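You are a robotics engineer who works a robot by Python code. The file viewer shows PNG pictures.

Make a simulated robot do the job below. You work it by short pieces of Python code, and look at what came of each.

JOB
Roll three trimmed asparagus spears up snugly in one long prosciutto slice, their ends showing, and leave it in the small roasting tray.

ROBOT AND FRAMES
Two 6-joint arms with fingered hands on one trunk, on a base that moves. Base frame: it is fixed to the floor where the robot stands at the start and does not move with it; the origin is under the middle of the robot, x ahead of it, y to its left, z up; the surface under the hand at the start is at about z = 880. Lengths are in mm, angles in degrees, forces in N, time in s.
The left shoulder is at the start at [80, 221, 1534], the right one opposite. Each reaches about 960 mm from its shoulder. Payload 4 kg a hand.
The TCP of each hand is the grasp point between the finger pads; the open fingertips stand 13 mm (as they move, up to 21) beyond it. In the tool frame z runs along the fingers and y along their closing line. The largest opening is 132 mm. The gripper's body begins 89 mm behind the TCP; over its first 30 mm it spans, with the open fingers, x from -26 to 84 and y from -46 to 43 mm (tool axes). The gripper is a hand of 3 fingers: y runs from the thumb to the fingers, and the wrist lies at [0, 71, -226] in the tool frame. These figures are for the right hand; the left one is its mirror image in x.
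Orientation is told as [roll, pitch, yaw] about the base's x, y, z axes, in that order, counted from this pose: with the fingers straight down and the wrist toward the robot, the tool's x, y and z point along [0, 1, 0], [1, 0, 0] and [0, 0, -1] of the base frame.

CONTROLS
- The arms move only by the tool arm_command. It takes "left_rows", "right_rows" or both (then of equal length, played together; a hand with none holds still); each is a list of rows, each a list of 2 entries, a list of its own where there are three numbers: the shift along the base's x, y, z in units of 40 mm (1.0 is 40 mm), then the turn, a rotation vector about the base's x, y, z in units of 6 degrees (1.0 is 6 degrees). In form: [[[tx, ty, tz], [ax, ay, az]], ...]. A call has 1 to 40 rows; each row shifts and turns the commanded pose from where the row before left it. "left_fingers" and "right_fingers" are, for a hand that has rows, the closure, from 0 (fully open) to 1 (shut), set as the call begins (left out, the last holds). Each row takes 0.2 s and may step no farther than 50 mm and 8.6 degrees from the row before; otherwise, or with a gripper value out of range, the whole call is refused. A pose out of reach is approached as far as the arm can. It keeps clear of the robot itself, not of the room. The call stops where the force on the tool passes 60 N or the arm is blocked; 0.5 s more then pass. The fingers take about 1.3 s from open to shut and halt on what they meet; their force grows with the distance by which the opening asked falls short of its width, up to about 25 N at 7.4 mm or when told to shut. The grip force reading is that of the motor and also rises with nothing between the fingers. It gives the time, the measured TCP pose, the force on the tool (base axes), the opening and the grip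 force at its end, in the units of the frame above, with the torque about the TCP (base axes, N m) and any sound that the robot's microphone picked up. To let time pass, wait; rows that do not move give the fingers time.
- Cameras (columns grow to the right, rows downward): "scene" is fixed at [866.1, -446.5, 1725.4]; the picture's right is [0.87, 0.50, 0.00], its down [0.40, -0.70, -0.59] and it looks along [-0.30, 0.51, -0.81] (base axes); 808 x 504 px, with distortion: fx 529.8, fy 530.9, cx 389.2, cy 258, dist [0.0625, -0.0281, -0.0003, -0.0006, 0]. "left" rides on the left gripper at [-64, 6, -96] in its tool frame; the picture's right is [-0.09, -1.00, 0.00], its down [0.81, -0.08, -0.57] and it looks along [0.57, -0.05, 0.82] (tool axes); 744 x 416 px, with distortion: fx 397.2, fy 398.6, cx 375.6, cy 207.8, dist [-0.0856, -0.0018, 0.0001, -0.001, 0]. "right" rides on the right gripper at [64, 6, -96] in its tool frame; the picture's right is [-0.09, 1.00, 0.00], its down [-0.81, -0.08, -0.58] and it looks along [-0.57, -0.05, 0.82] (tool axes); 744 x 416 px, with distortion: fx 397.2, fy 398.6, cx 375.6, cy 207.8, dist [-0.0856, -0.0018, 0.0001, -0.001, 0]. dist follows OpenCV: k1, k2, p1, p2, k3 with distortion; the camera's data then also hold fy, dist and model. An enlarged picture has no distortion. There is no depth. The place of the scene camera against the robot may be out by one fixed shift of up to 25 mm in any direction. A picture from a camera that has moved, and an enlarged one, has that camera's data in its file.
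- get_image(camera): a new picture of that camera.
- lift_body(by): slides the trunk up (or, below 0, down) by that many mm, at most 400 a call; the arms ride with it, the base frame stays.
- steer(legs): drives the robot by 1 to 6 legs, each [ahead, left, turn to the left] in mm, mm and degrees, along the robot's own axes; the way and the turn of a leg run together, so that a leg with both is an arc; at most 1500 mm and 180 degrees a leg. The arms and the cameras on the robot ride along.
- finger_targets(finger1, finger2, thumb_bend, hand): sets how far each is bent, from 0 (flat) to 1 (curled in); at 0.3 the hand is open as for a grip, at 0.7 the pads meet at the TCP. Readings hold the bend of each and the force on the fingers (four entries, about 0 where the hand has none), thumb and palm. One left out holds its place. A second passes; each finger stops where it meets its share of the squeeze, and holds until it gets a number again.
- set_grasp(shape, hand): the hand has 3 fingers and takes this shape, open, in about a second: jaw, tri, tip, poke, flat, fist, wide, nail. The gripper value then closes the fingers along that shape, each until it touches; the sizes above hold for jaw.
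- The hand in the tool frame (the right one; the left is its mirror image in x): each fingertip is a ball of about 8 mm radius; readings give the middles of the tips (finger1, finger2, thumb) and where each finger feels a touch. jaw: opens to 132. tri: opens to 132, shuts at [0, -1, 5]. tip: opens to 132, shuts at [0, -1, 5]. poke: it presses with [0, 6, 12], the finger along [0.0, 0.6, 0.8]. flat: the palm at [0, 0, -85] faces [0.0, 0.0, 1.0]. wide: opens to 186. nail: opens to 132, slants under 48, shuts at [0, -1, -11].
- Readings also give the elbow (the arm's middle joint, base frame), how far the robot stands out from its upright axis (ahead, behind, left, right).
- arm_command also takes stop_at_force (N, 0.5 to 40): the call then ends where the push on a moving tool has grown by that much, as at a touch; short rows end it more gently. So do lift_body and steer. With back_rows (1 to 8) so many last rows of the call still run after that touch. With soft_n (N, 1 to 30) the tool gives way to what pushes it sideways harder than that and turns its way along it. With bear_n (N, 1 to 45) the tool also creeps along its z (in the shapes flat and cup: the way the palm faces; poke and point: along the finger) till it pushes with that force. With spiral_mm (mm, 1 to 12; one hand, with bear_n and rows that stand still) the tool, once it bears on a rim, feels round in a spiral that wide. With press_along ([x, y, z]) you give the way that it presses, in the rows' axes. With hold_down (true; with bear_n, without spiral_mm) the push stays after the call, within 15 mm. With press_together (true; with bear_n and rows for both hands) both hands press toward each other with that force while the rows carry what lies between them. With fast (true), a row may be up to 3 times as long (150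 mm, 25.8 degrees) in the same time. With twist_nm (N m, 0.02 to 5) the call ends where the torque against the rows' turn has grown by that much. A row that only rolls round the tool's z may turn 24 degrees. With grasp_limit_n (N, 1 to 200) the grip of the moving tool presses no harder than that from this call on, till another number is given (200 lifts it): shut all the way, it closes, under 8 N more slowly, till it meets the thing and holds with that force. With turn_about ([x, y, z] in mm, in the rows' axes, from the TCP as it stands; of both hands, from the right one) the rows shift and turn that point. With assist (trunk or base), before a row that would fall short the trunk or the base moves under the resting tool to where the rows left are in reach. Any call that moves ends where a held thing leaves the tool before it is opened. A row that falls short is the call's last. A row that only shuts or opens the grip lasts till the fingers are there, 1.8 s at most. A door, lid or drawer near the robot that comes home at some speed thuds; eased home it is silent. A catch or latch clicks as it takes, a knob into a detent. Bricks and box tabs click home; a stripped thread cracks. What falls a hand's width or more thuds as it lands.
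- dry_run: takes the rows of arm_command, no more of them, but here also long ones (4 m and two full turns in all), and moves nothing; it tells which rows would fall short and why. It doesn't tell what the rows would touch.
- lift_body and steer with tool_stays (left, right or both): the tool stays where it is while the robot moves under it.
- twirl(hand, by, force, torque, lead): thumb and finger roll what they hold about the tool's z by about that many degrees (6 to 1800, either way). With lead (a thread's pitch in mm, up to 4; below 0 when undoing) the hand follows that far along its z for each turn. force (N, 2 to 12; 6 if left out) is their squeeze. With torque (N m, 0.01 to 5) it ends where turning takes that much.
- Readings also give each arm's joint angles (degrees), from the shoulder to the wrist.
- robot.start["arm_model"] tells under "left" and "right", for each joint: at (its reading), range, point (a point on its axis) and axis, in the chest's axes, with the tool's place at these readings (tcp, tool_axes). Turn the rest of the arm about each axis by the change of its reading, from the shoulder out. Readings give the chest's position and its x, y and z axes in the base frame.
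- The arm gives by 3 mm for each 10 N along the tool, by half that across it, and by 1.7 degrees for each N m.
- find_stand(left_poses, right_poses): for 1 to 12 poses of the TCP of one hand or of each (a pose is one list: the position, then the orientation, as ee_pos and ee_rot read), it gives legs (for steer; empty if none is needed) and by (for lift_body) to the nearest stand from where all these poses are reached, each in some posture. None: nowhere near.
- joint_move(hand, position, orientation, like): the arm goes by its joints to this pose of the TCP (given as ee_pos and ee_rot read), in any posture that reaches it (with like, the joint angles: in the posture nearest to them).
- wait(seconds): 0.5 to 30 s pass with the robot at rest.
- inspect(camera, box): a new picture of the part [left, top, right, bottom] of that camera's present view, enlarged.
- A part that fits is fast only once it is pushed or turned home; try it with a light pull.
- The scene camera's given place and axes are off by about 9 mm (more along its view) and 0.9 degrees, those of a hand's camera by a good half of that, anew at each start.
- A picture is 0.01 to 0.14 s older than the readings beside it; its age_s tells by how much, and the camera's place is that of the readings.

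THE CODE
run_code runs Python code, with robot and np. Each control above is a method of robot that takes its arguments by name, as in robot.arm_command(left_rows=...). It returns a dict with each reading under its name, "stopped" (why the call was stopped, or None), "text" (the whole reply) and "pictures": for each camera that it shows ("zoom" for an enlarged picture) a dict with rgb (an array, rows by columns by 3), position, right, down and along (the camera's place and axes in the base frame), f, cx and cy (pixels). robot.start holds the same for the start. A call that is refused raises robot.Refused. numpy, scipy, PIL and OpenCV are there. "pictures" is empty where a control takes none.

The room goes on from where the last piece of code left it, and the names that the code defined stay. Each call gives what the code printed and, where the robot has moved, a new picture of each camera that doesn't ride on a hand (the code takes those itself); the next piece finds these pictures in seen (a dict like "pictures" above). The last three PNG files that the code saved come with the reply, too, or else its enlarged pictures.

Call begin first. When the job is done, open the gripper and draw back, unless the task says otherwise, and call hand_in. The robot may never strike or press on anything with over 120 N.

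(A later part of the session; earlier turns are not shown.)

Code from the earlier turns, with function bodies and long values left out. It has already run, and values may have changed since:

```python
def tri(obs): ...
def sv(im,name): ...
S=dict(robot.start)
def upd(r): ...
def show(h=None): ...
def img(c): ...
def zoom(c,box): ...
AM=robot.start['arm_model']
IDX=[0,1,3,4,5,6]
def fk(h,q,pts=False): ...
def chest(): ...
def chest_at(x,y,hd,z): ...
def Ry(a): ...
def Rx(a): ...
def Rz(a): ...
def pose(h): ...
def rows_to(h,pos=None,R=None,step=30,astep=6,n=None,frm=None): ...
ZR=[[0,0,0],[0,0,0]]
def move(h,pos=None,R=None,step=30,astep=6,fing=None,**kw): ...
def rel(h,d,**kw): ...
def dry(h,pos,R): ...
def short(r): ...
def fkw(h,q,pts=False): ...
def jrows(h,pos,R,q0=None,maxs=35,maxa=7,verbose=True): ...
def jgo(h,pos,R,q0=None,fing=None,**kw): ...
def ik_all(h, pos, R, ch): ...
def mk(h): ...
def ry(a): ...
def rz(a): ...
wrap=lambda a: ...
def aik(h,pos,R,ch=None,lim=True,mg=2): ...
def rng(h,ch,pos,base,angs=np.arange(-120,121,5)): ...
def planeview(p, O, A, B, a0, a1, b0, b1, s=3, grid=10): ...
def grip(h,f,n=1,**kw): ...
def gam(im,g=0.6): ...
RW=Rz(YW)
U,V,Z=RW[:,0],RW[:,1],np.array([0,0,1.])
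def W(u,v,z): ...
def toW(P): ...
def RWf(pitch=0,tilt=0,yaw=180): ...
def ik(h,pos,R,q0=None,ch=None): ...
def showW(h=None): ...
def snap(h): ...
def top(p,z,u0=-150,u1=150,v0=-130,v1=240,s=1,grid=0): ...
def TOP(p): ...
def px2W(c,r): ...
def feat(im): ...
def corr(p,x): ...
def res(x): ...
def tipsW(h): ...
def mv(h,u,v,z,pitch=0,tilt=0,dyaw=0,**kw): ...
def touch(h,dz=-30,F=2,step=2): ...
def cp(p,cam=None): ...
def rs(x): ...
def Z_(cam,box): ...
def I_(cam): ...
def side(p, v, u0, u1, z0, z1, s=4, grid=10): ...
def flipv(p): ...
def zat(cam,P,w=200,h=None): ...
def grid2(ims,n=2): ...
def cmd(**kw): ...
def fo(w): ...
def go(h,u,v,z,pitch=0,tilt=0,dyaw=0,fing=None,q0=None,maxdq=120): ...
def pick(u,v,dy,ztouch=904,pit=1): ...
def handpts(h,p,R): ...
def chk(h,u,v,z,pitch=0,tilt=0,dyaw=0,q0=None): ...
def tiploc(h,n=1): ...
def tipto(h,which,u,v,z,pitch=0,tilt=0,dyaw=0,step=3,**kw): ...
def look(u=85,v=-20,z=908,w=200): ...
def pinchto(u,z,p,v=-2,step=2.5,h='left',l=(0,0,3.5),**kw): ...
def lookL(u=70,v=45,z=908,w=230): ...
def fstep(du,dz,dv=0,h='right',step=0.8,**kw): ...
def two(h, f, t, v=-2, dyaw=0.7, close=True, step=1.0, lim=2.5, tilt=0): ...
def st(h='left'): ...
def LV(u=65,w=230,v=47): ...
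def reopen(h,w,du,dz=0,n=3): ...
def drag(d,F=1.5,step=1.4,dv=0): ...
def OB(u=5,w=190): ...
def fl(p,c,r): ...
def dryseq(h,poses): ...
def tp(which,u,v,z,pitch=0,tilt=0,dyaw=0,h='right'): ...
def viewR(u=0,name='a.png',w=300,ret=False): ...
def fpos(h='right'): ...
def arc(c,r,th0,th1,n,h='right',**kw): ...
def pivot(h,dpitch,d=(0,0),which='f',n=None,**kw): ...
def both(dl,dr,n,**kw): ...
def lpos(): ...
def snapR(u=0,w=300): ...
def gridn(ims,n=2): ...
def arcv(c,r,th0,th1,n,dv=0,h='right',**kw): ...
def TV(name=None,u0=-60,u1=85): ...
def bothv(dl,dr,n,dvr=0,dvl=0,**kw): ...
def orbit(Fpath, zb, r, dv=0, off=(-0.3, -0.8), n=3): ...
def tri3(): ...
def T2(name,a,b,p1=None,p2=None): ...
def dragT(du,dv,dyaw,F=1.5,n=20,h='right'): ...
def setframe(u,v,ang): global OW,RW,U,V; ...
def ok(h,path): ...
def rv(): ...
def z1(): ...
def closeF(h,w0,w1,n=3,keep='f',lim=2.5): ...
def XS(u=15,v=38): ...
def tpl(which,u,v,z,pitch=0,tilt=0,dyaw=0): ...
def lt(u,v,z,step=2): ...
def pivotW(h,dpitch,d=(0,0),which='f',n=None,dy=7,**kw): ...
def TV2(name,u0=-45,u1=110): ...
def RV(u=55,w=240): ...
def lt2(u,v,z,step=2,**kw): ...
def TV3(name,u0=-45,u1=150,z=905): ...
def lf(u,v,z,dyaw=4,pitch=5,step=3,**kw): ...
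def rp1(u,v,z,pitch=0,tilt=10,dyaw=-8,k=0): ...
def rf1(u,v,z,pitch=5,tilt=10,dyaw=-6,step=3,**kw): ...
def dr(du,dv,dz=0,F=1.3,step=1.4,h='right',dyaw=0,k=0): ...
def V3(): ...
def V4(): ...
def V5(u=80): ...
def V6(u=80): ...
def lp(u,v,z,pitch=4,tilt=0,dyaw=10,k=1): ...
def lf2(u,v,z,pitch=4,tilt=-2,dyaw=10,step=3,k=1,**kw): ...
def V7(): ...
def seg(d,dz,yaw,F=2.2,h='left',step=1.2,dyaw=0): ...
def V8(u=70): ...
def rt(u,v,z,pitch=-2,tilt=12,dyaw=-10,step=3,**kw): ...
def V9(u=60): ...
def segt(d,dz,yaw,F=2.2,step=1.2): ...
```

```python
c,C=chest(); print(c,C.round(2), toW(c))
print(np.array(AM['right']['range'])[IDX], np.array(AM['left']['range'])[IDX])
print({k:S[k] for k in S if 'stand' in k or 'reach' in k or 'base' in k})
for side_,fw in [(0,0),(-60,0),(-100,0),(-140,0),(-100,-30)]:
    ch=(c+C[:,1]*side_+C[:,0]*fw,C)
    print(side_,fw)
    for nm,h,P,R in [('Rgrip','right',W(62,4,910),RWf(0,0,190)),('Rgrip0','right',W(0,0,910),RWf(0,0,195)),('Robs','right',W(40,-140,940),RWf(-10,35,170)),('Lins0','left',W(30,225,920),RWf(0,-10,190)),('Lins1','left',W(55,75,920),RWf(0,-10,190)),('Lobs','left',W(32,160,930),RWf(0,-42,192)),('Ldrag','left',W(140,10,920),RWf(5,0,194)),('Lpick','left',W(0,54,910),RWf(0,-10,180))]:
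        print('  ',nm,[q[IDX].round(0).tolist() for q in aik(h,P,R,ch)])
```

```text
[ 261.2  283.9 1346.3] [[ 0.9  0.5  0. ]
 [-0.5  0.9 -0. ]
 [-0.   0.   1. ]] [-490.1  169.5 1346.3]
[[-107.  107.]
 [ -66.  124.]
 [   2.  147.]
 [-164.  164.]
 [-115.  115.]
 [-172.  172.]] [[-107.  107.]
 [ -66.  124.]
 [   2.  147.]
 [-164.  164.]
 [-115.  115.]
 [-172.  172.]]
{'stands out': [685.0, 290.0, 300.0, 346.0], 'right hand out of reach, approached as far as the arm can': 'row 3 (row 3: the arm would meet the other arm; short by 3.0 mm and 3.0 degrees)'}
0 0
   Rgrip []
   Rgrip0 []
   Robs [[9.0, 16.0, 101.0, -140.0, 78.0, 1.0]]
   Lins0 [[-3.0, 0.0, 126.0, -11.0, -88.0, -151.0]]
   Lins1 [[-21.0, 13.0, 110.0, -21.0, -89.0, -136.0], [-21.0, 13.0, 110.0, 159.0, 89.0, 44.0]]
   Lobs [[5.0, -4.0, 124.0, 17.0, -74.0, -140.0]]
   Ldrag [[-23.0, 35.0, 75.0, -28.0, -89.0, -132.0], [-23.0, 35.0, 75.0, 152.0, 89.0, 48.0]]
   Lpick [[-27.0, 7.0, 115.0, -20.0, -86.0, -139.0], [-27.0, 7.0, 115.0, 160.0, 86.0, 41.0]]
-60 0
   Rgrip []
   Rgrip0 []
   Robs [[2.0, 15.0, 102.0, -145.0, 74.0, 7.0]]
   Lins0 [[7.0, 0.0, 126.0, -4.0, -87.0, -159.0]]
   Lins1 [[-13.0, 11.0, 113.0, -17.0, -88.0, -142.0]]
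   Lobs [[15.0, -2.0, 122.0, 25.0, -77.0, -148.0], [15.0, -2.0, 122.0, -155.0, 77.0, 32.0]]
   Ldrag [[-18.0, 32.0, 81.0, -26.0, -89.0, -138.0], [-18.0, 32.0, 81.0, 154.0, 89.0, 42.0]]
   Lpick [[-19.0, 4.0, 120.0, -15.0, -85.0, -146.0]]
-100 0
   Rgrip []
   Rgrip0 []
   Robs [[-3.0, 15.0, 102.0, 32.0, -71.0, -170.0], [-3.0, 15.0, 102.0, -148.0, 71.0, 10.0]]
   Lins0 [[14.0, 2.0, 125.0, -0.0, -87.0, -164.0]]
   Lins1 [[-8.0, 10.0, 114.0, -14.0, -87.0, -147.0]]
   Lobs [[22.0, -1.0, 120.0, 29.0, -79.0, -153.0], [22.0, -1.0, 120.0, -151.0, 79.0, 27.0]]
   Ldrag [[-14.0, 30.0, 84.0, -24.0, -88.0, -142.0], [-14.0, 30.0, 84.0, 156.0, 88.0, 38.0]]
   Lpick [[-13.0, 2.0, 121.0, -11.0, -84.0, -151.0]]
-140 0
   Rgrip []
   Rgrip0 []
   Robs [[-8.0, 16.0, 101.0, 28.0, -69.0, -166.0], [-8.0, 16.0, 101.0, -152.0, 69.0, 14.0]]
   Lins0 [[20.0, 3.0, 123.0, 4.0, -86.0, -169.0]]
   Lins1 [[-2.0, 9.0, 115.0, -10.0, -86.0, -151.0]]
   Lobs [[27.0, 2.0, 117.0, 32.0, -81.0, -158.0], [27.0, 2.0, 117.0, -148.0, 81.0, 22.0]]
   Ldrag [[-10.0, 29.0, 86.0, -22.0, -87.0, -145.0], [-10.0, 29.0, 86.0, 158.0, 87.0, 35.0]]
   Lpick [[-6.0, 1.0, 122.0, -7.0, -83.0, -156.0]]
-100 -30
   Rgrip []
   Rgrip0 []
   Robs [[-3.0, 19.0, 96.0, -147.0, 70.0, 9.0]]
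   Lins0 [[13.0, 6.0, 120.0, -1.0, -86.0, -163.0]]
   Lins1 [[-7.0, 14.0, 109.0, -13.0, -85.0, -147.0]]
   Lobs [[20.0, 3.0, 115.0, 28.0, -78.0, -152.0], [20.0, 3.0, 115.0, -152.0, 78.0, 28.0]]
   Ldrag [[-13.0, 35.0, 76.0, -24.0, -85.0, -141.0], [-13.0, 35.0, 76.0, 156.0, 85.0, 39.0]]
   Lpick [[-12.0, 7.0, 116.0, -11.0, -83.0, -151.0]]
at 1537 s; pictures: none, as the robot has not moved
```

```python
poses=[('right',W(62,4,910),RWf(0,0,192)),('right',W(50,4,925),RWf(0,0,192)),('right',W(75,4,910),RWf(0,0,186)),('right',W(40,-140,940),RWf(-10,35,165)),('right',W(120,-20,920),RWf(5,0,190)),
('left',W(25,225,920),RWf(0,-10,190)),('left',W(55,75,920),RWf(0,-10,190)),('left',W(32,160,930),RWf(0,-42,190)),('left',W(140,10,920),RWf(5,0,190)),('left',W(0,54,910),RWf(0,-10,180)),('left',W(40,0,920),RWf(5,0,190))]
def marg(h,P,R,ch):
    rg=np.array(AM[h]['range'])[IDX]; best=-99
    for q in aik(h,P,R,ch,lim=False):
        q=q[IDX]
        if q[4]>0: continue
        if q[5]>0: q[5]-=360
        best=max(best,np.min(np.minimum(q-rg[:,0],rg[:,1]-q)))
    return best
res=[]
for fw in(-60,-30,0):
  for sd in(-240,-200,-160,-120,-80,-40,0):
    for tn in(-15,-10,-5,0,5,10,15,20):
        ch=(c+C[:,1]*sd+C[:,0]*fw,Rz(tn)@C)
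        m=[marg(*p,ch) for p in poses]; res.append((min(m),fw,sd,tn,np.round(m).tolist()))
res.sort(key=lambda x:-x[0])
for r_ in res[:12]: print(r_)
print([r_ for r_ in res if r_[1:4]==(0,0,0)])
```

```text
(np.float64(1.4647370402502133), -30, -200, 20, [4.0, 4.0, 10.0, 16.0, 2.0, 1.0, 17.0, 10.0, 22.0, 10.0, 22.0])
(np.float64(0.8809875578524498), -60, -200, 10, [2.0, 2.0, 9.0, 15.0, 1.0, 1.0, 16.0, 9.0, 21.0, 10.0, 22.0])
(np.float64(0.7539518064541539), -30, -200, 15, [4.0, 4.0, 10.0, 17.0, 2.0, 1.0, 17.0, 9.0, 21.0, 10.0, 22.0])
(np.float64(0.6540102455793999), -60, -200, 15, [2.0, 2.0, 9.0, 15.0, 1.0, 2.0, 17.0, 10.0, 23.0, 10.0, 22.0])
(np.float64(0.43921660005946705), 0, -200, 20, [6.0, 6.0, 11.0, 17.0, 3.0, 0.0, 16.0, 9.0, 21.0, 10.0, 22.0])
(np.float64(0.3268206192036871), -60, -200, 20, [2.0, 2.0, 8.0, 15.0, 0.0, 2.0, 17.0, 10.0, 25.0, 10.0, 23.0])
(np.float64(-0.010127392276075398), 0, -160, 10, [2.0, 2.0, 8.0, 14.0, -0.0, 3.0, 20.0, 12.0, 23.0, 14.0, 24.0])
(np.float64(-0.07962486038684347), 0, -160, 5, [2.0, 2.0, 8.0, 14.0, -0.0, 2.0, 19.0, 11.0, 22.0, 14.0, 22.0])
(np.float64(-0.08039623197228707), 0, -160, 15, [2.0, 2.0, 8.0, 14.0, -0.0, 4.0, 20.0, 13.0, 24.0, 15.0, 25.0])
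(np.float64(-0.1926051193786691), -30, -200, 10, [4.0, 4.0, 10.0, 17.0, 2.0, -0.0, 16.0, 9.0, 20.0, 10.0, 21.0])
(np.float64(-0.2109028710526104), -60, -200, 5, [2.0, 2.0, 9.0, 15.0, 1.0, -0.0, 16.0, 9.0, 20.0, 9.0, 21.0])
(np.float64(-0.2812164290814394), 0, -160, 0, [2.0, 2.0, 8.0, 14.0, -0.0, 0.0, 19.0, 10.0, 21.0, 14.0, 21.0])
[(np.float64(-13.922855197859263), 0, 0, 0, [-13.0, -13.0, -7.0, -2.0, -14.0, 20.0, 26.0, 23.0, 28.0, 29.0, 18.0])]
at 1537 s; pictures: none, as the robot has not moved
```

```python
mv('left',32,170,1000,0,-25,12,step=20); mv('right',40,-120,1000,-8,25,-18,step=20)
r=upd(robot.steer(legs=[[0,-170,0]])); print(r['stopped']); c,C=chest(); print(c,C[:,0],toW(c)); showW()
```

```text
None
[ 181.   131.4 1346.1] [ 0.9 -0.5 -0. ] [-536.8    3.7 1346.1]
left W [ -14.4    2.5 1000. ] pitch,tilt,dyaw [ -0.  -24.8  11.9] F [ 0.8 -0.4  0. ] w 131.6 gf 0.1 ff [0.1, 0.0, 0.0, 0.1, 0.0, 0.0] J [  -3.2    7.1  132.1   -0.8  -97.8 -140.6]
right W [  -7.2 -287.6 1000.6] pitch,tilt,dyaw [ -8.   24.8 -18. ] F [0.6 0.6 0.1] w 132.0 gf 0.0 ff [0.0, 0.0, 0.0, 0.1, 0.0, 0.0] J [   1.6   19.1  113.    20.5  -89.1 -163.9]
at 1542 s; pictures: scene
```

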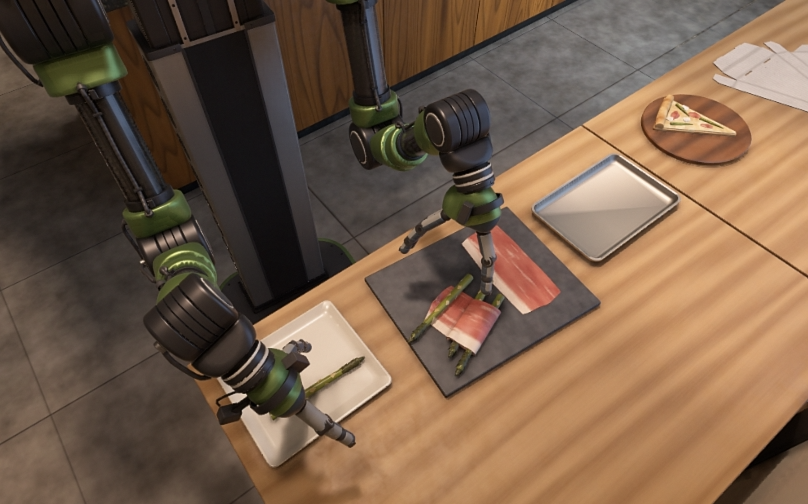

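```python
print(ok('left',[(W(32,165,980),RWf(0,-35,192)),(W(32,160,930),RWf(0,-42,192))]))
mv('left',32,165,985,0,-35,12,step=20); mv('left',32,160,930,0,-42,12,step=10)
print(ok('right',[(W(50,-100,1000),RWf(0,5,185)),(W(62,4,960),RWf(0,0,190)),(W(62,4,910),RWf(0,0,190))]))
mv('right',50,-100,1000,0,5,3,step=20,fing=fo(62)); mv('right',63,4,950,0,0,10,step=15)
showW(); print(tipsW('right'))
sv(XS(55,42),'a.png'); pr=I_('right'); sv(gam(pr['rgb'],0.8),'b.png')
p=zat('right',W(65,-30,905),330); sv(gam(top(p,908,10,110,-100,30,s=6,grid=10),0.8),'c.png')
```

```text
(6, 'every row is in reach')
(10, 'every row is in reach')
left W [ 34.2 158.3 929.4] pitch,tilt,dyaw [ -0.7 -41.6  12.8] F [ 0.6  1.2 -1.2] w 131.6 gf 0.0 ff [0.0, 0.0, 0.0, 0.1, 0.0, 0.0] J [  31.4    3.4  116.4   34.1  -83.6 -160.5]
right W [ 62.8   2.6 949.2] pitch,tilt,dyaw [-0.1 -0.3  9.8] F [ 0.3 -0.  -0.6] w 62.8 gf 0.0 ff [0.0, 0.0, 0.1, 0.1, 0.0, 0.1] J [ -39.    33.2   84.1   -8.9  -78.  -168. ]
[[ 26.4 -16.3 943.5]
 [ 23.2   7.3 942.5]
 [101.6   8.6 945.4]]
at 1551 s; pictures: scene, a.png, b.png, c.png
```

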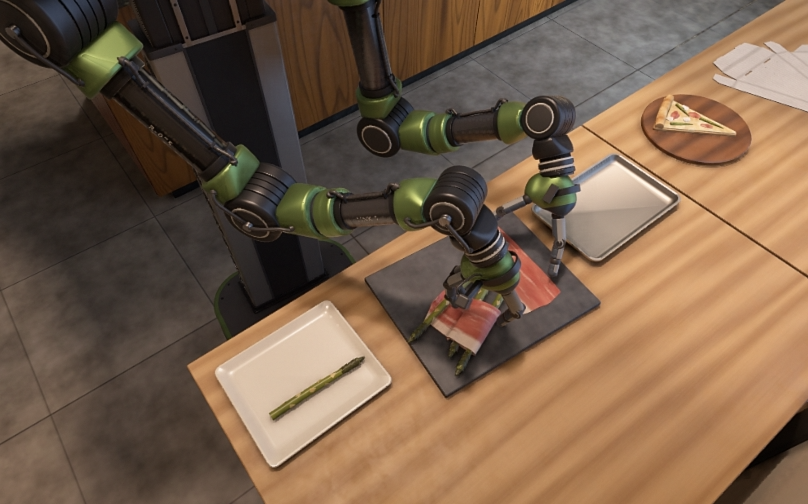

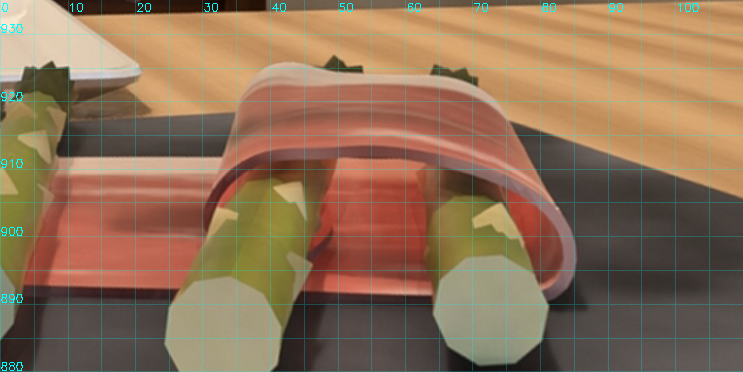

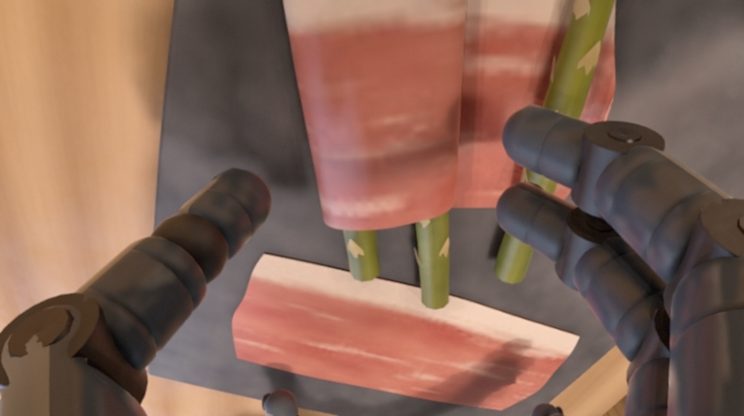

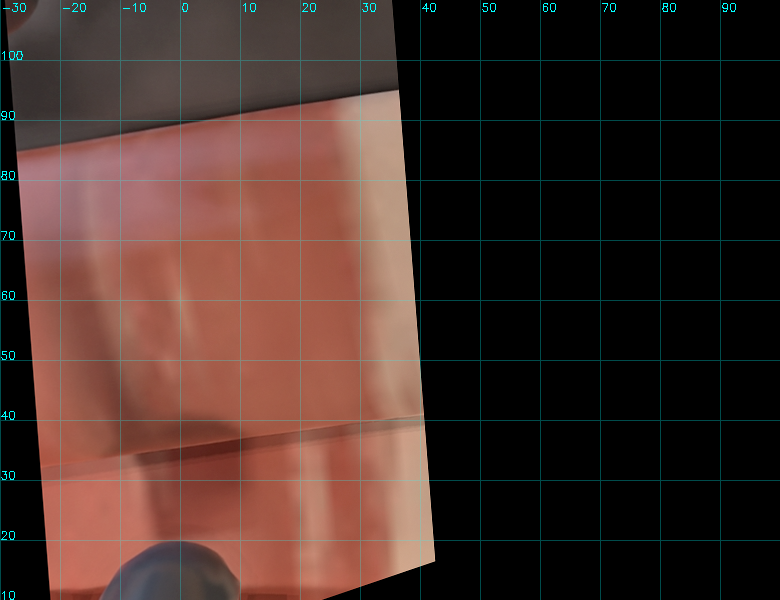

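```python
mv('right',65,6,935,0,0,10,step=5,fing=fo(55))
mv('right',65,6,910.3,0,0,10,step=1.5,stop_at_force=2.5); print(tipsW('right')); st('right')
def XL(u=55,v=42):
    p=zat('left',W(u,42,903),200); return side(p,v,u-40,u+40,885,930,s=9,grid=5)
a=XL()
closeF('right',55,48,n=4,keep='t',lim=3); r=cmd(right_rows=[ZR]*2); st('right')
b=XL(); sv(np.vstack([a,b]),'a.png'); TV3('b.png')
```

```text
[[ 28.8 -13.4 903.7]
 [ 24.4   9.7 904.2]
 [ 97.3   9.  905.7]]
right thumb [ 97.3   9.  905.7] fing [ 26.6  -1.8 904. ] w 55.0 gf 0.0 F [-0.2  0.3  0. ] ff [0.1, 0.0, 0.1]
right thumb [ 95.7   9.6 906.2] fing [ 37.8   0.5 905.1] w 42.6 gf 0.3 F [-0.3 -0.5  0.6] ff [0.0, 0.0, 0.0]
at 1559 s; pictures: scene, a.png, b.png
```

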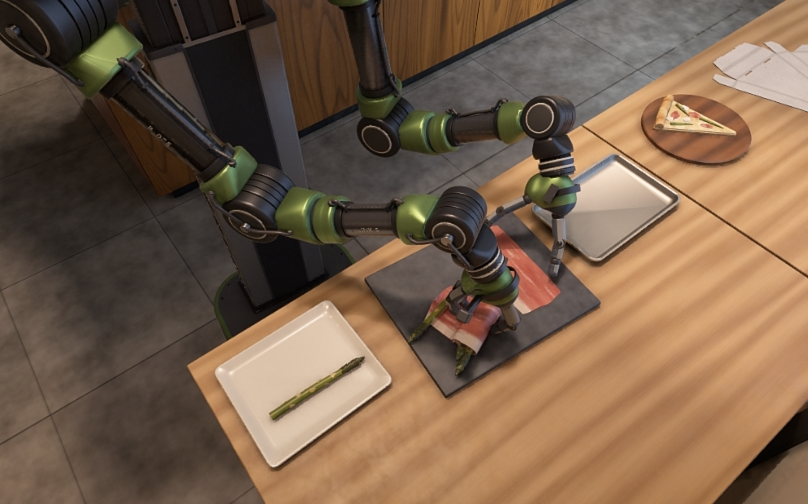

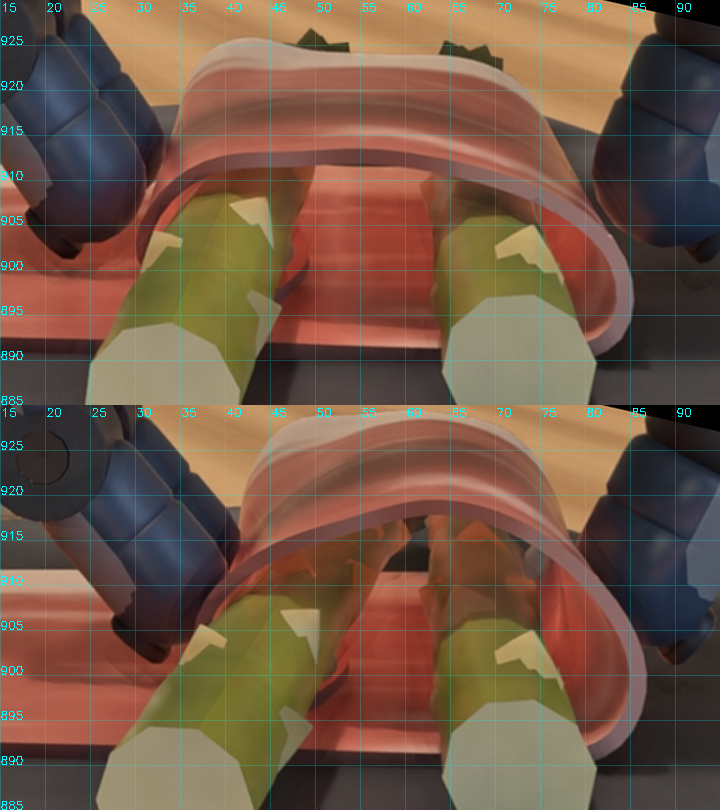

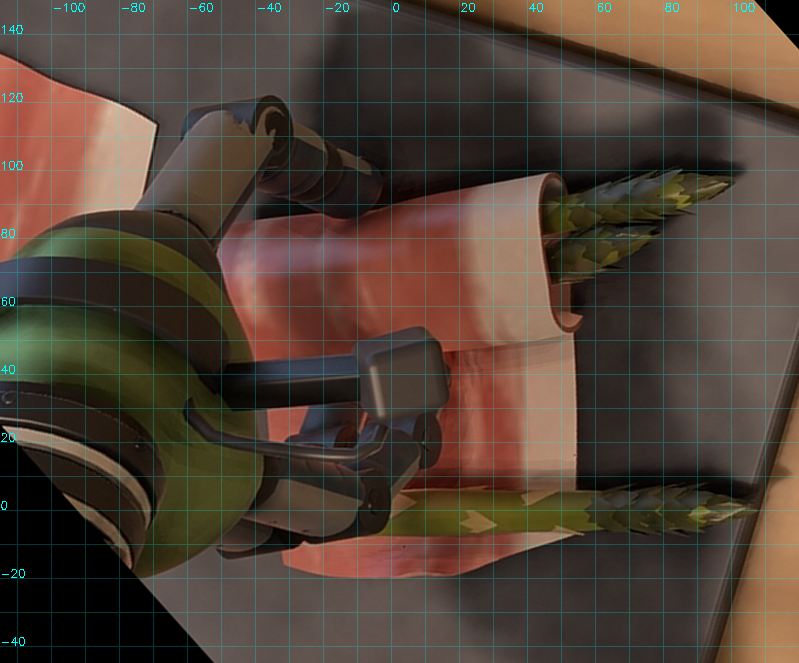

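```python
p,R=pose('right');y=R[:,1];n=6
r=cmd(right_rows=[[list(-y*3.5/n/40+Z*0.1/40),[0,0,0]]]*n+[ZR]*5,right_fingers=fo(28),grasp_limit_n=3); st('right'); print(S['right_fingertips'])
a=XL(62); r=cmd(right_rows=[ZR]*6); st('right'); print(S['right_fingertips']); b=XL(62); sv(np.vstack([a,b]),'a.png'); TV3('b.png')
```

```text
right thumb [ 94.4   9.8 906.5] fing [ 48.1   1.2 906.1] w 31.2 gf 3.2 F [-0.   0.6 -0.1] ff [0.1, 0.1, 0.0]
[[12.4, 23.2, 5.5], [-11.8, 23.2, 4.1], [-0.3, -23.8, 4.0]]
right thumb [ 94.4   9.7 906.4] fing [ 48.2   1.1 906. ] w 31.2 gf 2.8 F [ 0.4 -0.6 -0.3] ff [0.1, 0.0, 0.0]
[[12.4, 23.2, 5.5], [-11.8, 23.2, 4.1], [-0.3, -23.8, 4.0]]
at 1563 s; pictures: scene, a.png, b.png
```

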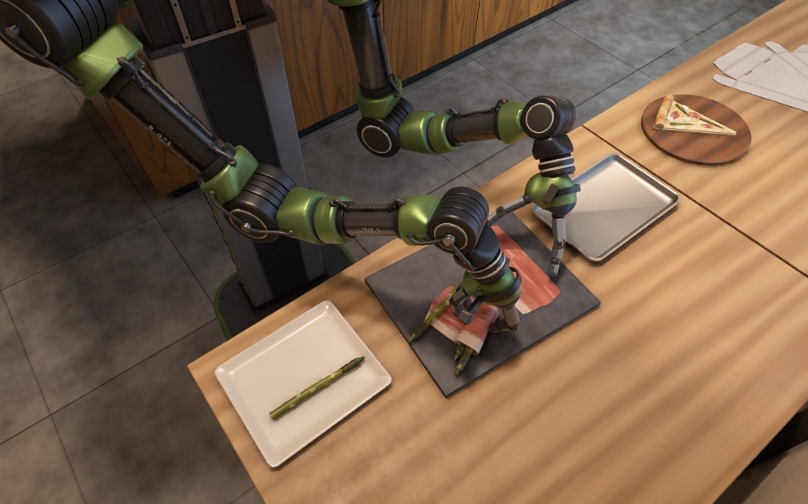

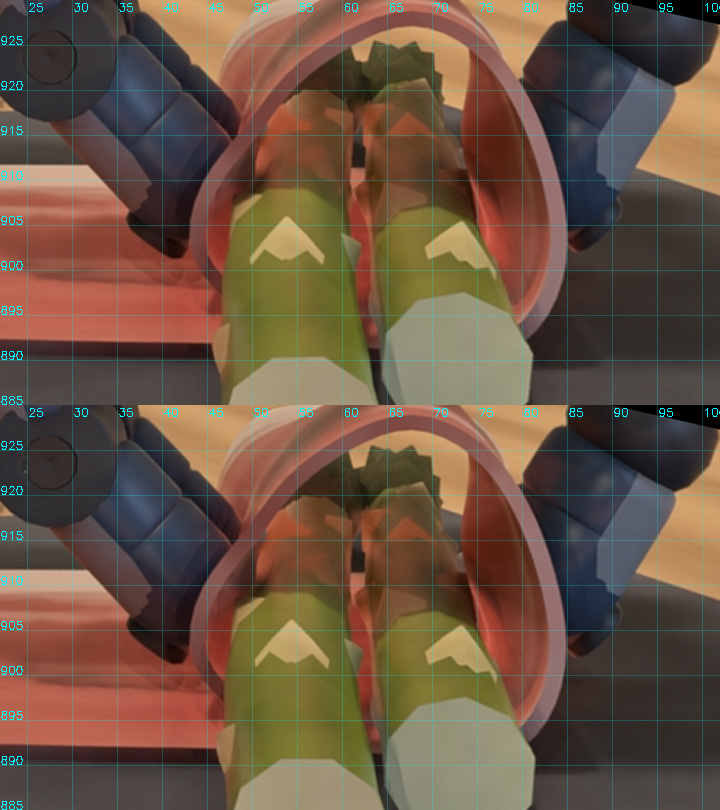

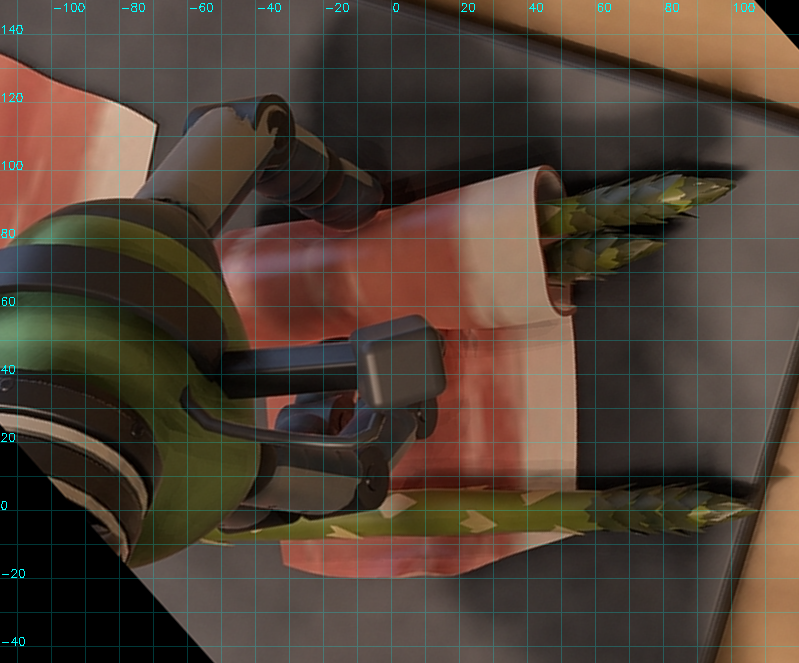

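```python
print(ok('left',[(W(10,120,960),RWf(0,-20,185)),(W(-1,60,945),RWf(0,-3,180)),(W(-1,53,909),RWf(0,-3,180))]))
mv('left',10,120,960,0,-20,5,step=15,fing=fo(34)); mv('left',-1,62,945,0,-3,0,step=10); mv('left',-1,54,925,0,-3,0,step=5,stop_at_force=3)
print(tipsW('left'))
p=zat('left',W(0,55,902),300); sv(gam(top(p,902,-35,35,15,100,s=8,grid=10),0.8),'a.png'); pl=I_('left'); sv(gam(pl['rgb'],0.8),'b.png')
```

```text
(7, 'every row is in reach')
[[-25.2  65.7 921.5]
 [-24.7  40.3 922.9]
 [ 25.9  53.6 923.5]]
at 1574 s; pictures: scene, a.png, b.png
```

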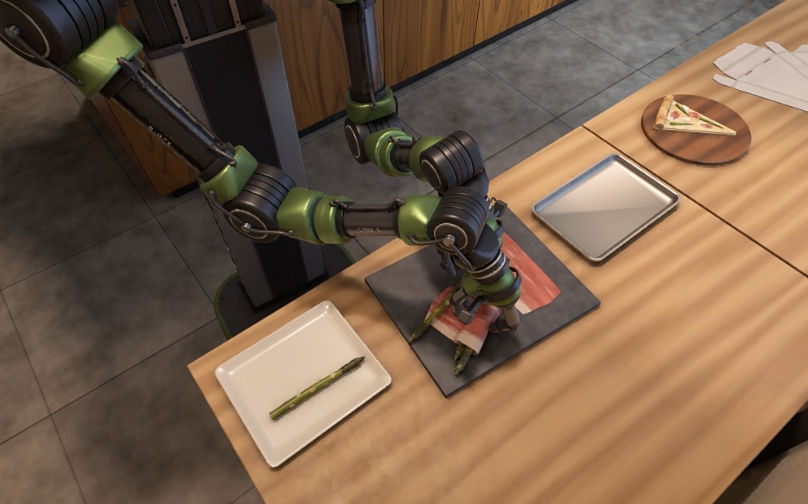

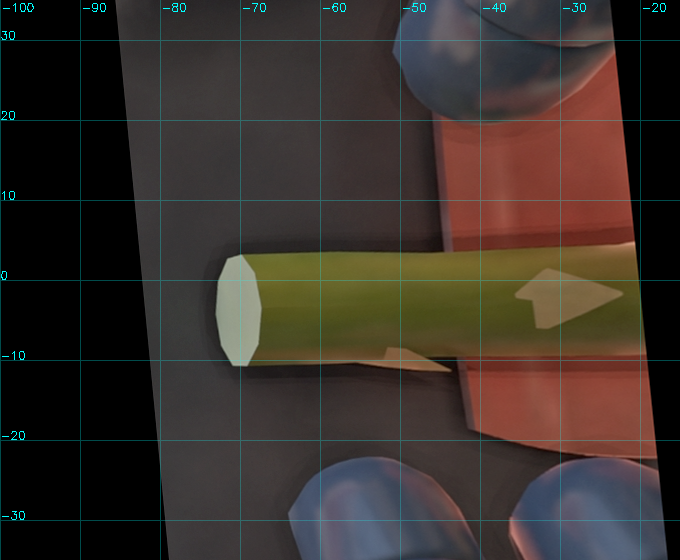

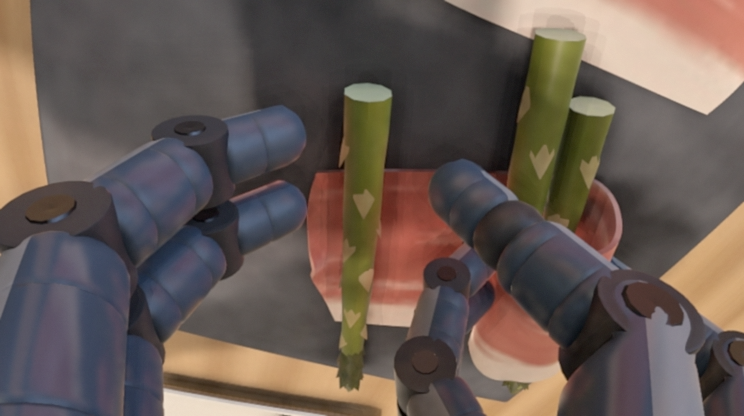

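```python
mv('left',-3,50.5,909.6,0,-3,0.5,step=2,stop_at_force=2.5); print(tipsW('left'))
r=cmd(left_rows=[ZR]*3,left_fingers=fo(20),grasp_limit_n=6)
r=cmd(left_rows=[ZR]*9,left_fingers=fo(6),grasp_limit_n=6); st('left'); print(tipsW('left'))
fstep(0,7,h='left',step=1.5); st('left'); st('right')
pl=I_('left'); sv(gam(pl['rgb'],0.8),'a.png'); TV3('b.png')
```

```text
[[-28.   63.2 902.4]
 [-27.3  37.9 903.9]
 [ 23.2  51.5 904.4]]
left thumb [ 10.8  49.8 904.3] fing [-18.   49.5 902.3] w 13.0 gf 5.9 F [ 0.6 -0.7  0.9] ff [2.3, 2.2, 4.6]
[[-18.3  61.5 901.7]
 [-17.7  37.5 903. ]
 [ 10.8  49.8 904.3]]
fing [-15.8  48.8 909.2] F [-0.2  0.4  0.2] ff [2.2, 1.9]
left thumb [ 10.6  49.  910.8] fing [-15.8  48.8 909.2] w 12.8 gf 6.2 F [-0.2  0.4  0.2] ff [2.2, 1.9, 4.3]
right thumb [ 94.4   9.6 906.4] fing [ 48.2   1.  906. ] w 30.7 gf 3.2 F [-0.7 -0.2  0.5] ff [0.0, 0.0, 0.1]
at 1585 s; pictures: scene, a.png, b.png
```

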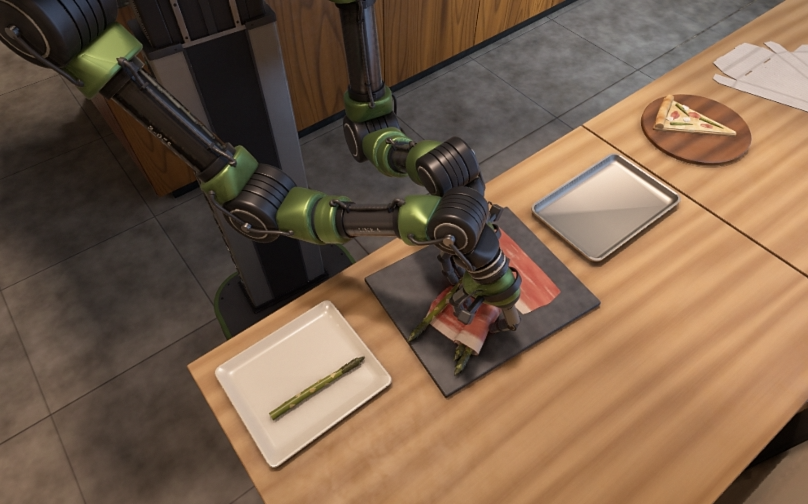

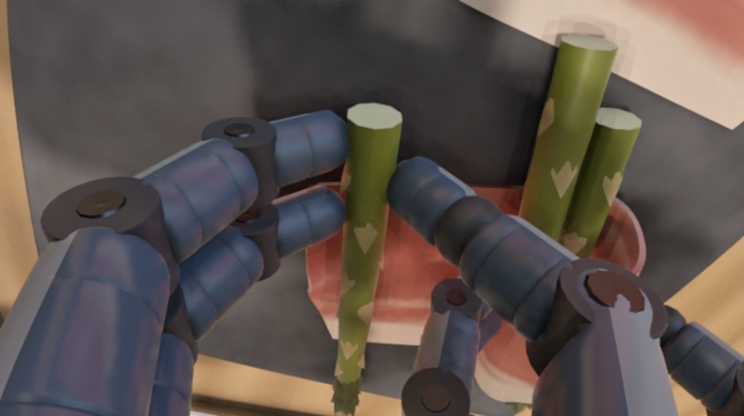

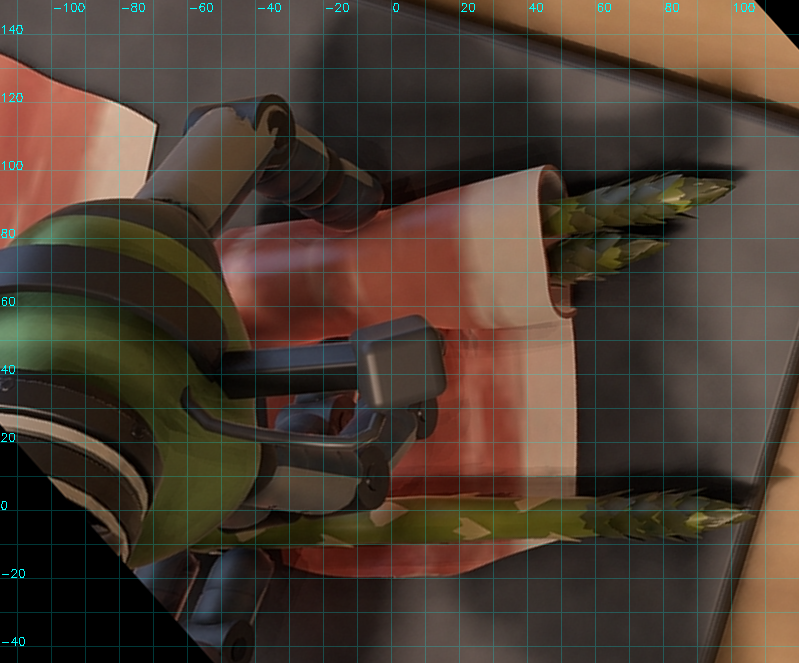

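```python
pl0=zat('left',W(-2,-70,903),160)
fstep(0,10,h='left',step=2); st('left')
pl=zat('left',W(-2,-70,913),160); sv(np.hstack([gam(pl0['rgb'],0.8)[:,200:550],gam(pl['rgb'],0.8)[:,200:550]]),'a.png'); TV3('b.png')
pl=I_('left'); sv(gam(pl['rgb'],0.8),'c.png')
```

```text
fing [-15.9  50.3 920.4] F [-0.6 -0.1 -0.1] ff [2.2, 1.9]
left thumb [ 10.5  50.5 922. ] fing [-15.9  50.3 920.4] w 12.8 gf 5.8 F [-0.6 -0.1 -0.1] ff [2.2, 1.9, 4.2]
at 1592 s; pictures: scene, a.png, b.png, c.png
```

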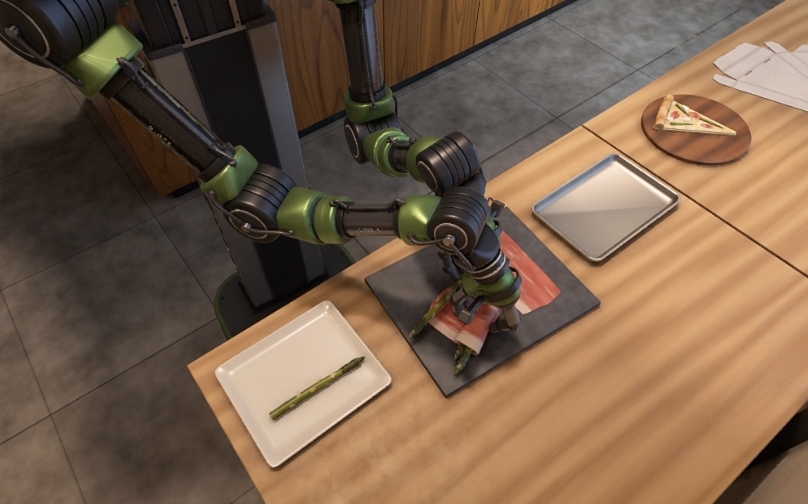

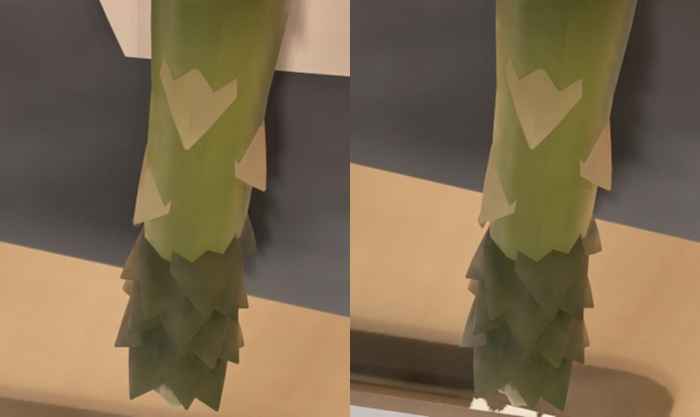

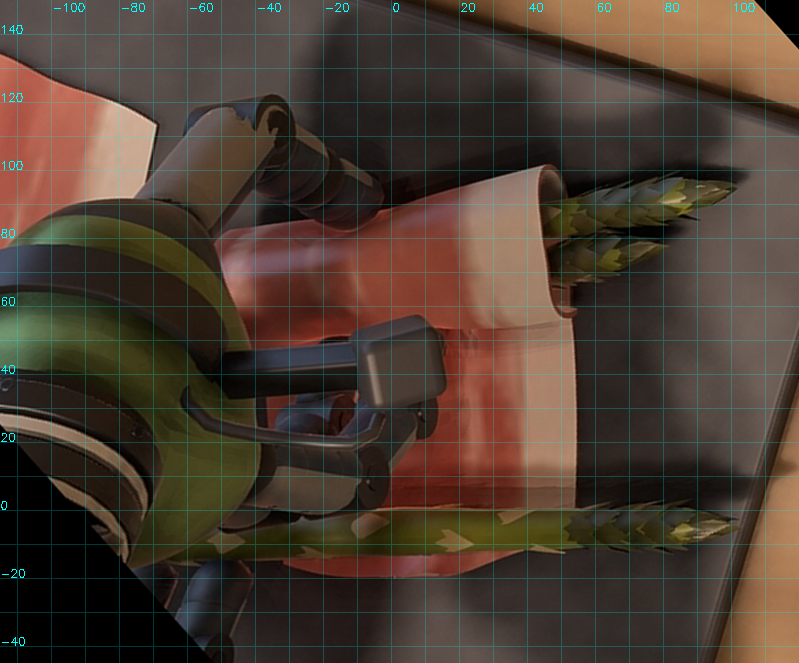

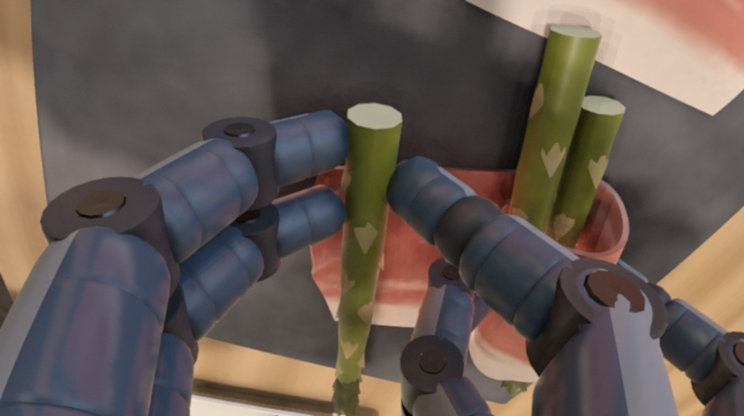

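```python
p,R=pose('left'); w=toW(p); print(w)
z0=w[2]
path=[(W(-8,120,z0),RWf(0,-3,184)),(W(-8,175,z0),RWf(0,-3,190)),(W(0,216,z0),RWf(0,-3,190.5)),(W(31,216,z0),RWf(0,-3,190)),(W(48,110,z0),RWf(0,-3,190)),(W(52,92,z0),RWf(0,-3,190))]
print(ok('left',path)); print([[q[IDX].round(0).tolist() for q in aik('left',P,R,mg=0)][:1] for P,R in path])
```

```text
[ -3.2  50.7 925.6]
(10, 'every row is in reach')
[[[4.0, 0.0, 128.0, -8.0, -88.0, -165.0]], [[12.0, -0.0, 129.0, -7.0, -89.0, -167.0]], [], [], [[3.0, 9.0, 117.0, -12.0, -88.0, -160.0]], [[0.0, 10.0, 116.0, -14.0, -88.0, -158.0]]]
at 1595 s; pictures: scene
```

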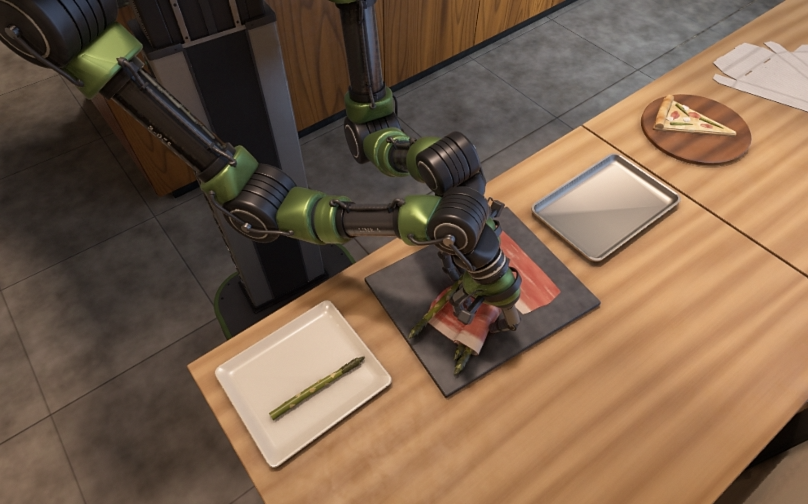

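```python
def ins(tu,tv,z,dy,L=154.5):
    a=np.radians(dy+0.5); return (W(tu-L*np.sin(a),tv+L*np.cos(a),z),RWf(0,-3,180+dy))
zi=z0+1
for P,R in [(W(-8,120,zi),RWf(0,-3,185)),(W(-10,175,zi),RWf(0,-3,192)),(W(-12,214,zi),RWf(0,-3,196)),ins(57,63,zi,14)]:
    r=move('left',P,R,step=10,astep=3)
showW('left'); st('left')
pl=zat('left',W(62,45,915),200); sv(gam(flipv(pl),0.8),'a.png'); sv(side(pl,46,25,105,885,940,s=9,grid=5),'b.png')
ps=Z_('scene',[460,250,560,330]); sv(gam(ps['rgb'],0.8),'c.png')
```

```text
left W [ 17.5 212.6 925.8] pitch,tilt,dyaw [-0.1 -2.8 14.3] F [ 0.3  0.7 -0.4] w 12.2 gf 5.6 ff [2.5, 2.0, 0.0, 0.1, 4.5, 0.0] J [  17.3    2.8  125.5   -6.2  -89.1 -168.2]
left thumb [ 30.8 215.7 922.1] fing [  5.3 209.3 920.8] w 12.2 gf 5.6 F [ 0.3  0.7 -0.4] ff [2.5, 2.0, 4.5]
at 1605 s; pictures: scene, a.png, b.png, c.png
```

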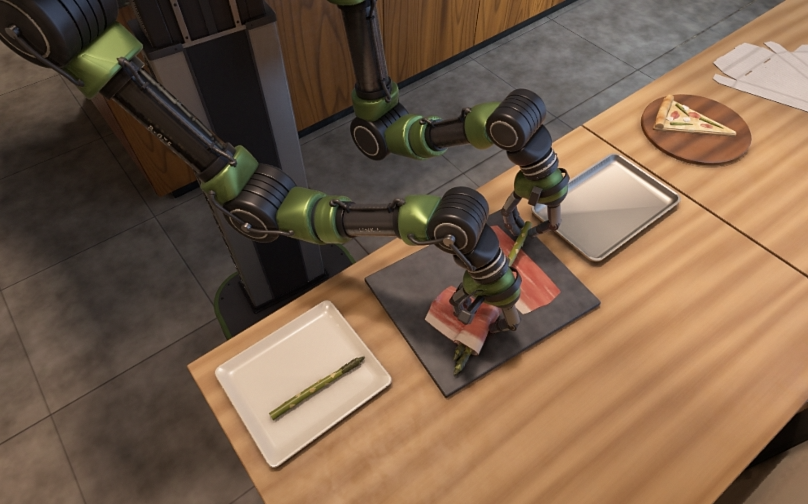

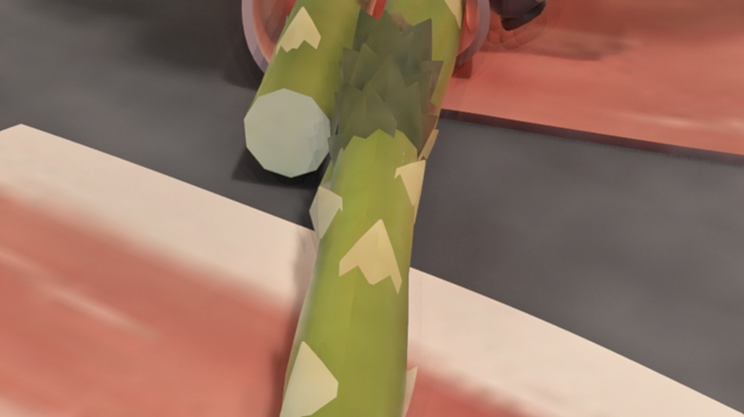

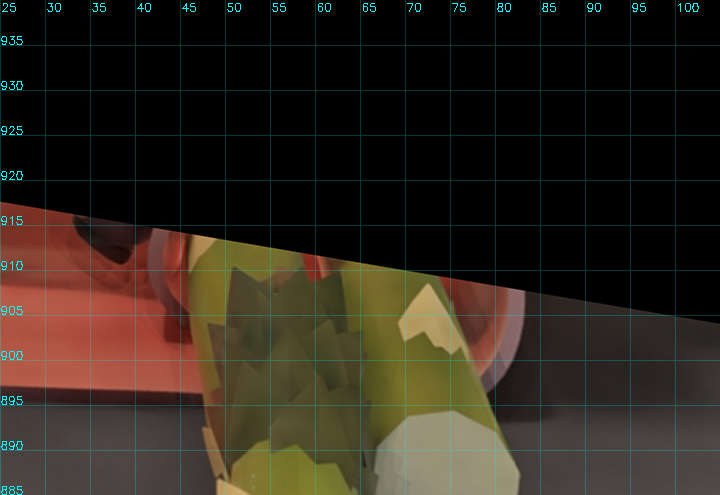

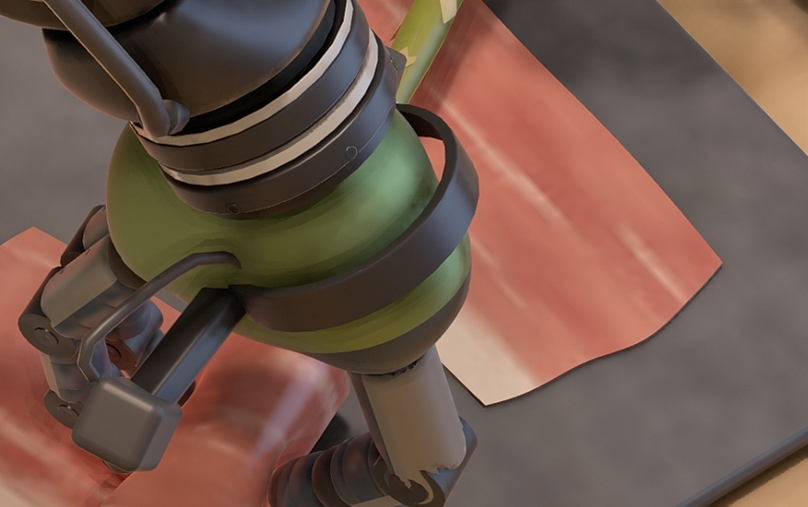

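```python
move('left',*ins(62,60,zi,14),step=2)
pl=zat('left',W(62,45,915),240); sv(gam(flipv(pl),0.8),'a.png')
pr=I_('right'); sv(gam(pr['rgb'],0.8),'b.png')
pr=zat('right',W(62,70,915),200); sv(gam(flipv(pr),0.8),'c.png')
```

```text
at 1606 s; pictures: scene, a.png, b.png, c.png
```

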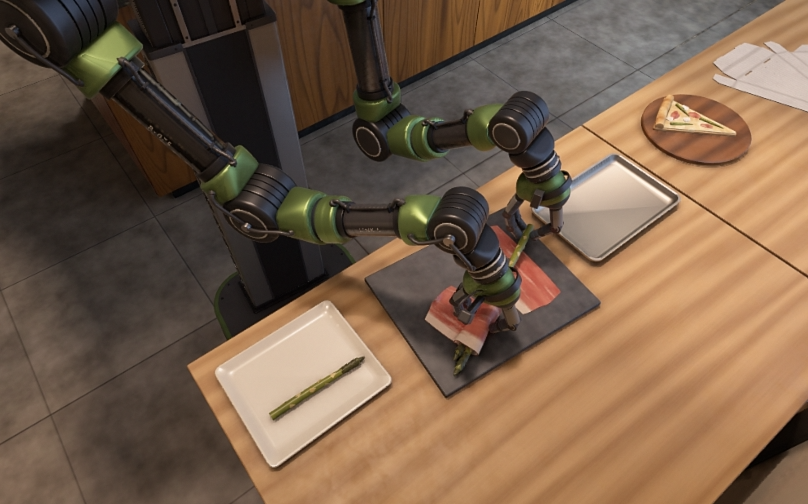

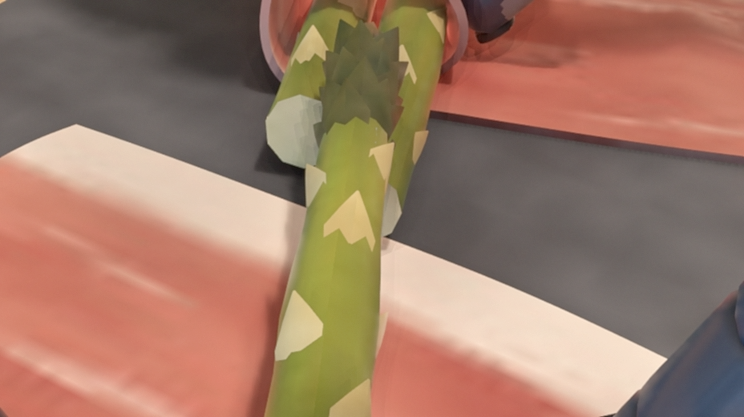

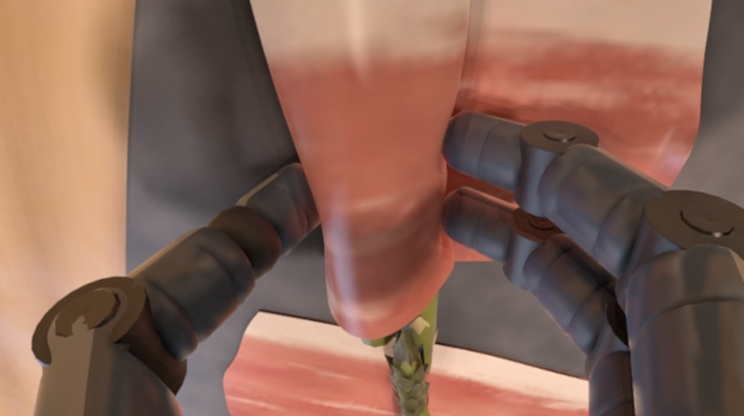

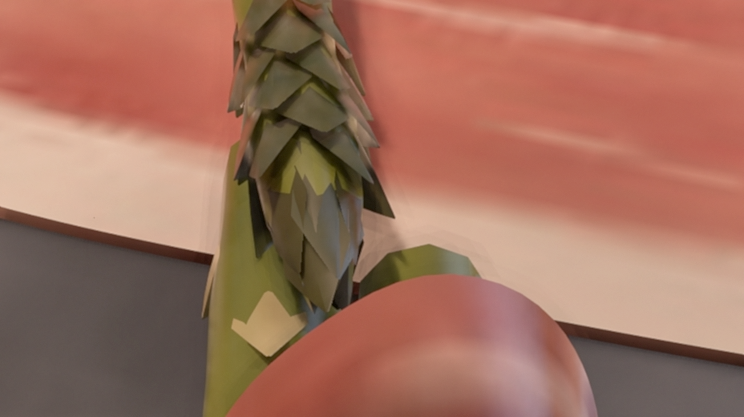

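```python
move('left',*ins(63.5,56,zi-1,13.5),step=1.5)
r=move('left',*ins(68.5,24,zi-1,11.5),step=2.5,stop_at_force=2.5); st('left'); st('right')
pl=zat('left',W(62,45,915),260); sv(gam(flipv(pl),0.8),'a.png')
pr=I_('right'); sv(gam(pr['rgb'],0.8),'b.png')
```

```text
left thumb [ 49.5 177.2 923.3] fing [ 23.7 172.1 922.2] w 12.4 gf 6.2 F [-0.4 -0.4 -0.6] ff [2.1, 2.3, 4.5]
right thumb [ 94.4   9.8 906.4] fing [ 48.1   1.2 906. ] w 30.7 gf 2.4 F [ 0.   0.  -0.6] ff [0.1, 0.1, 0.0]
at 1610 s; pictures: scene, a.png, b.png
```

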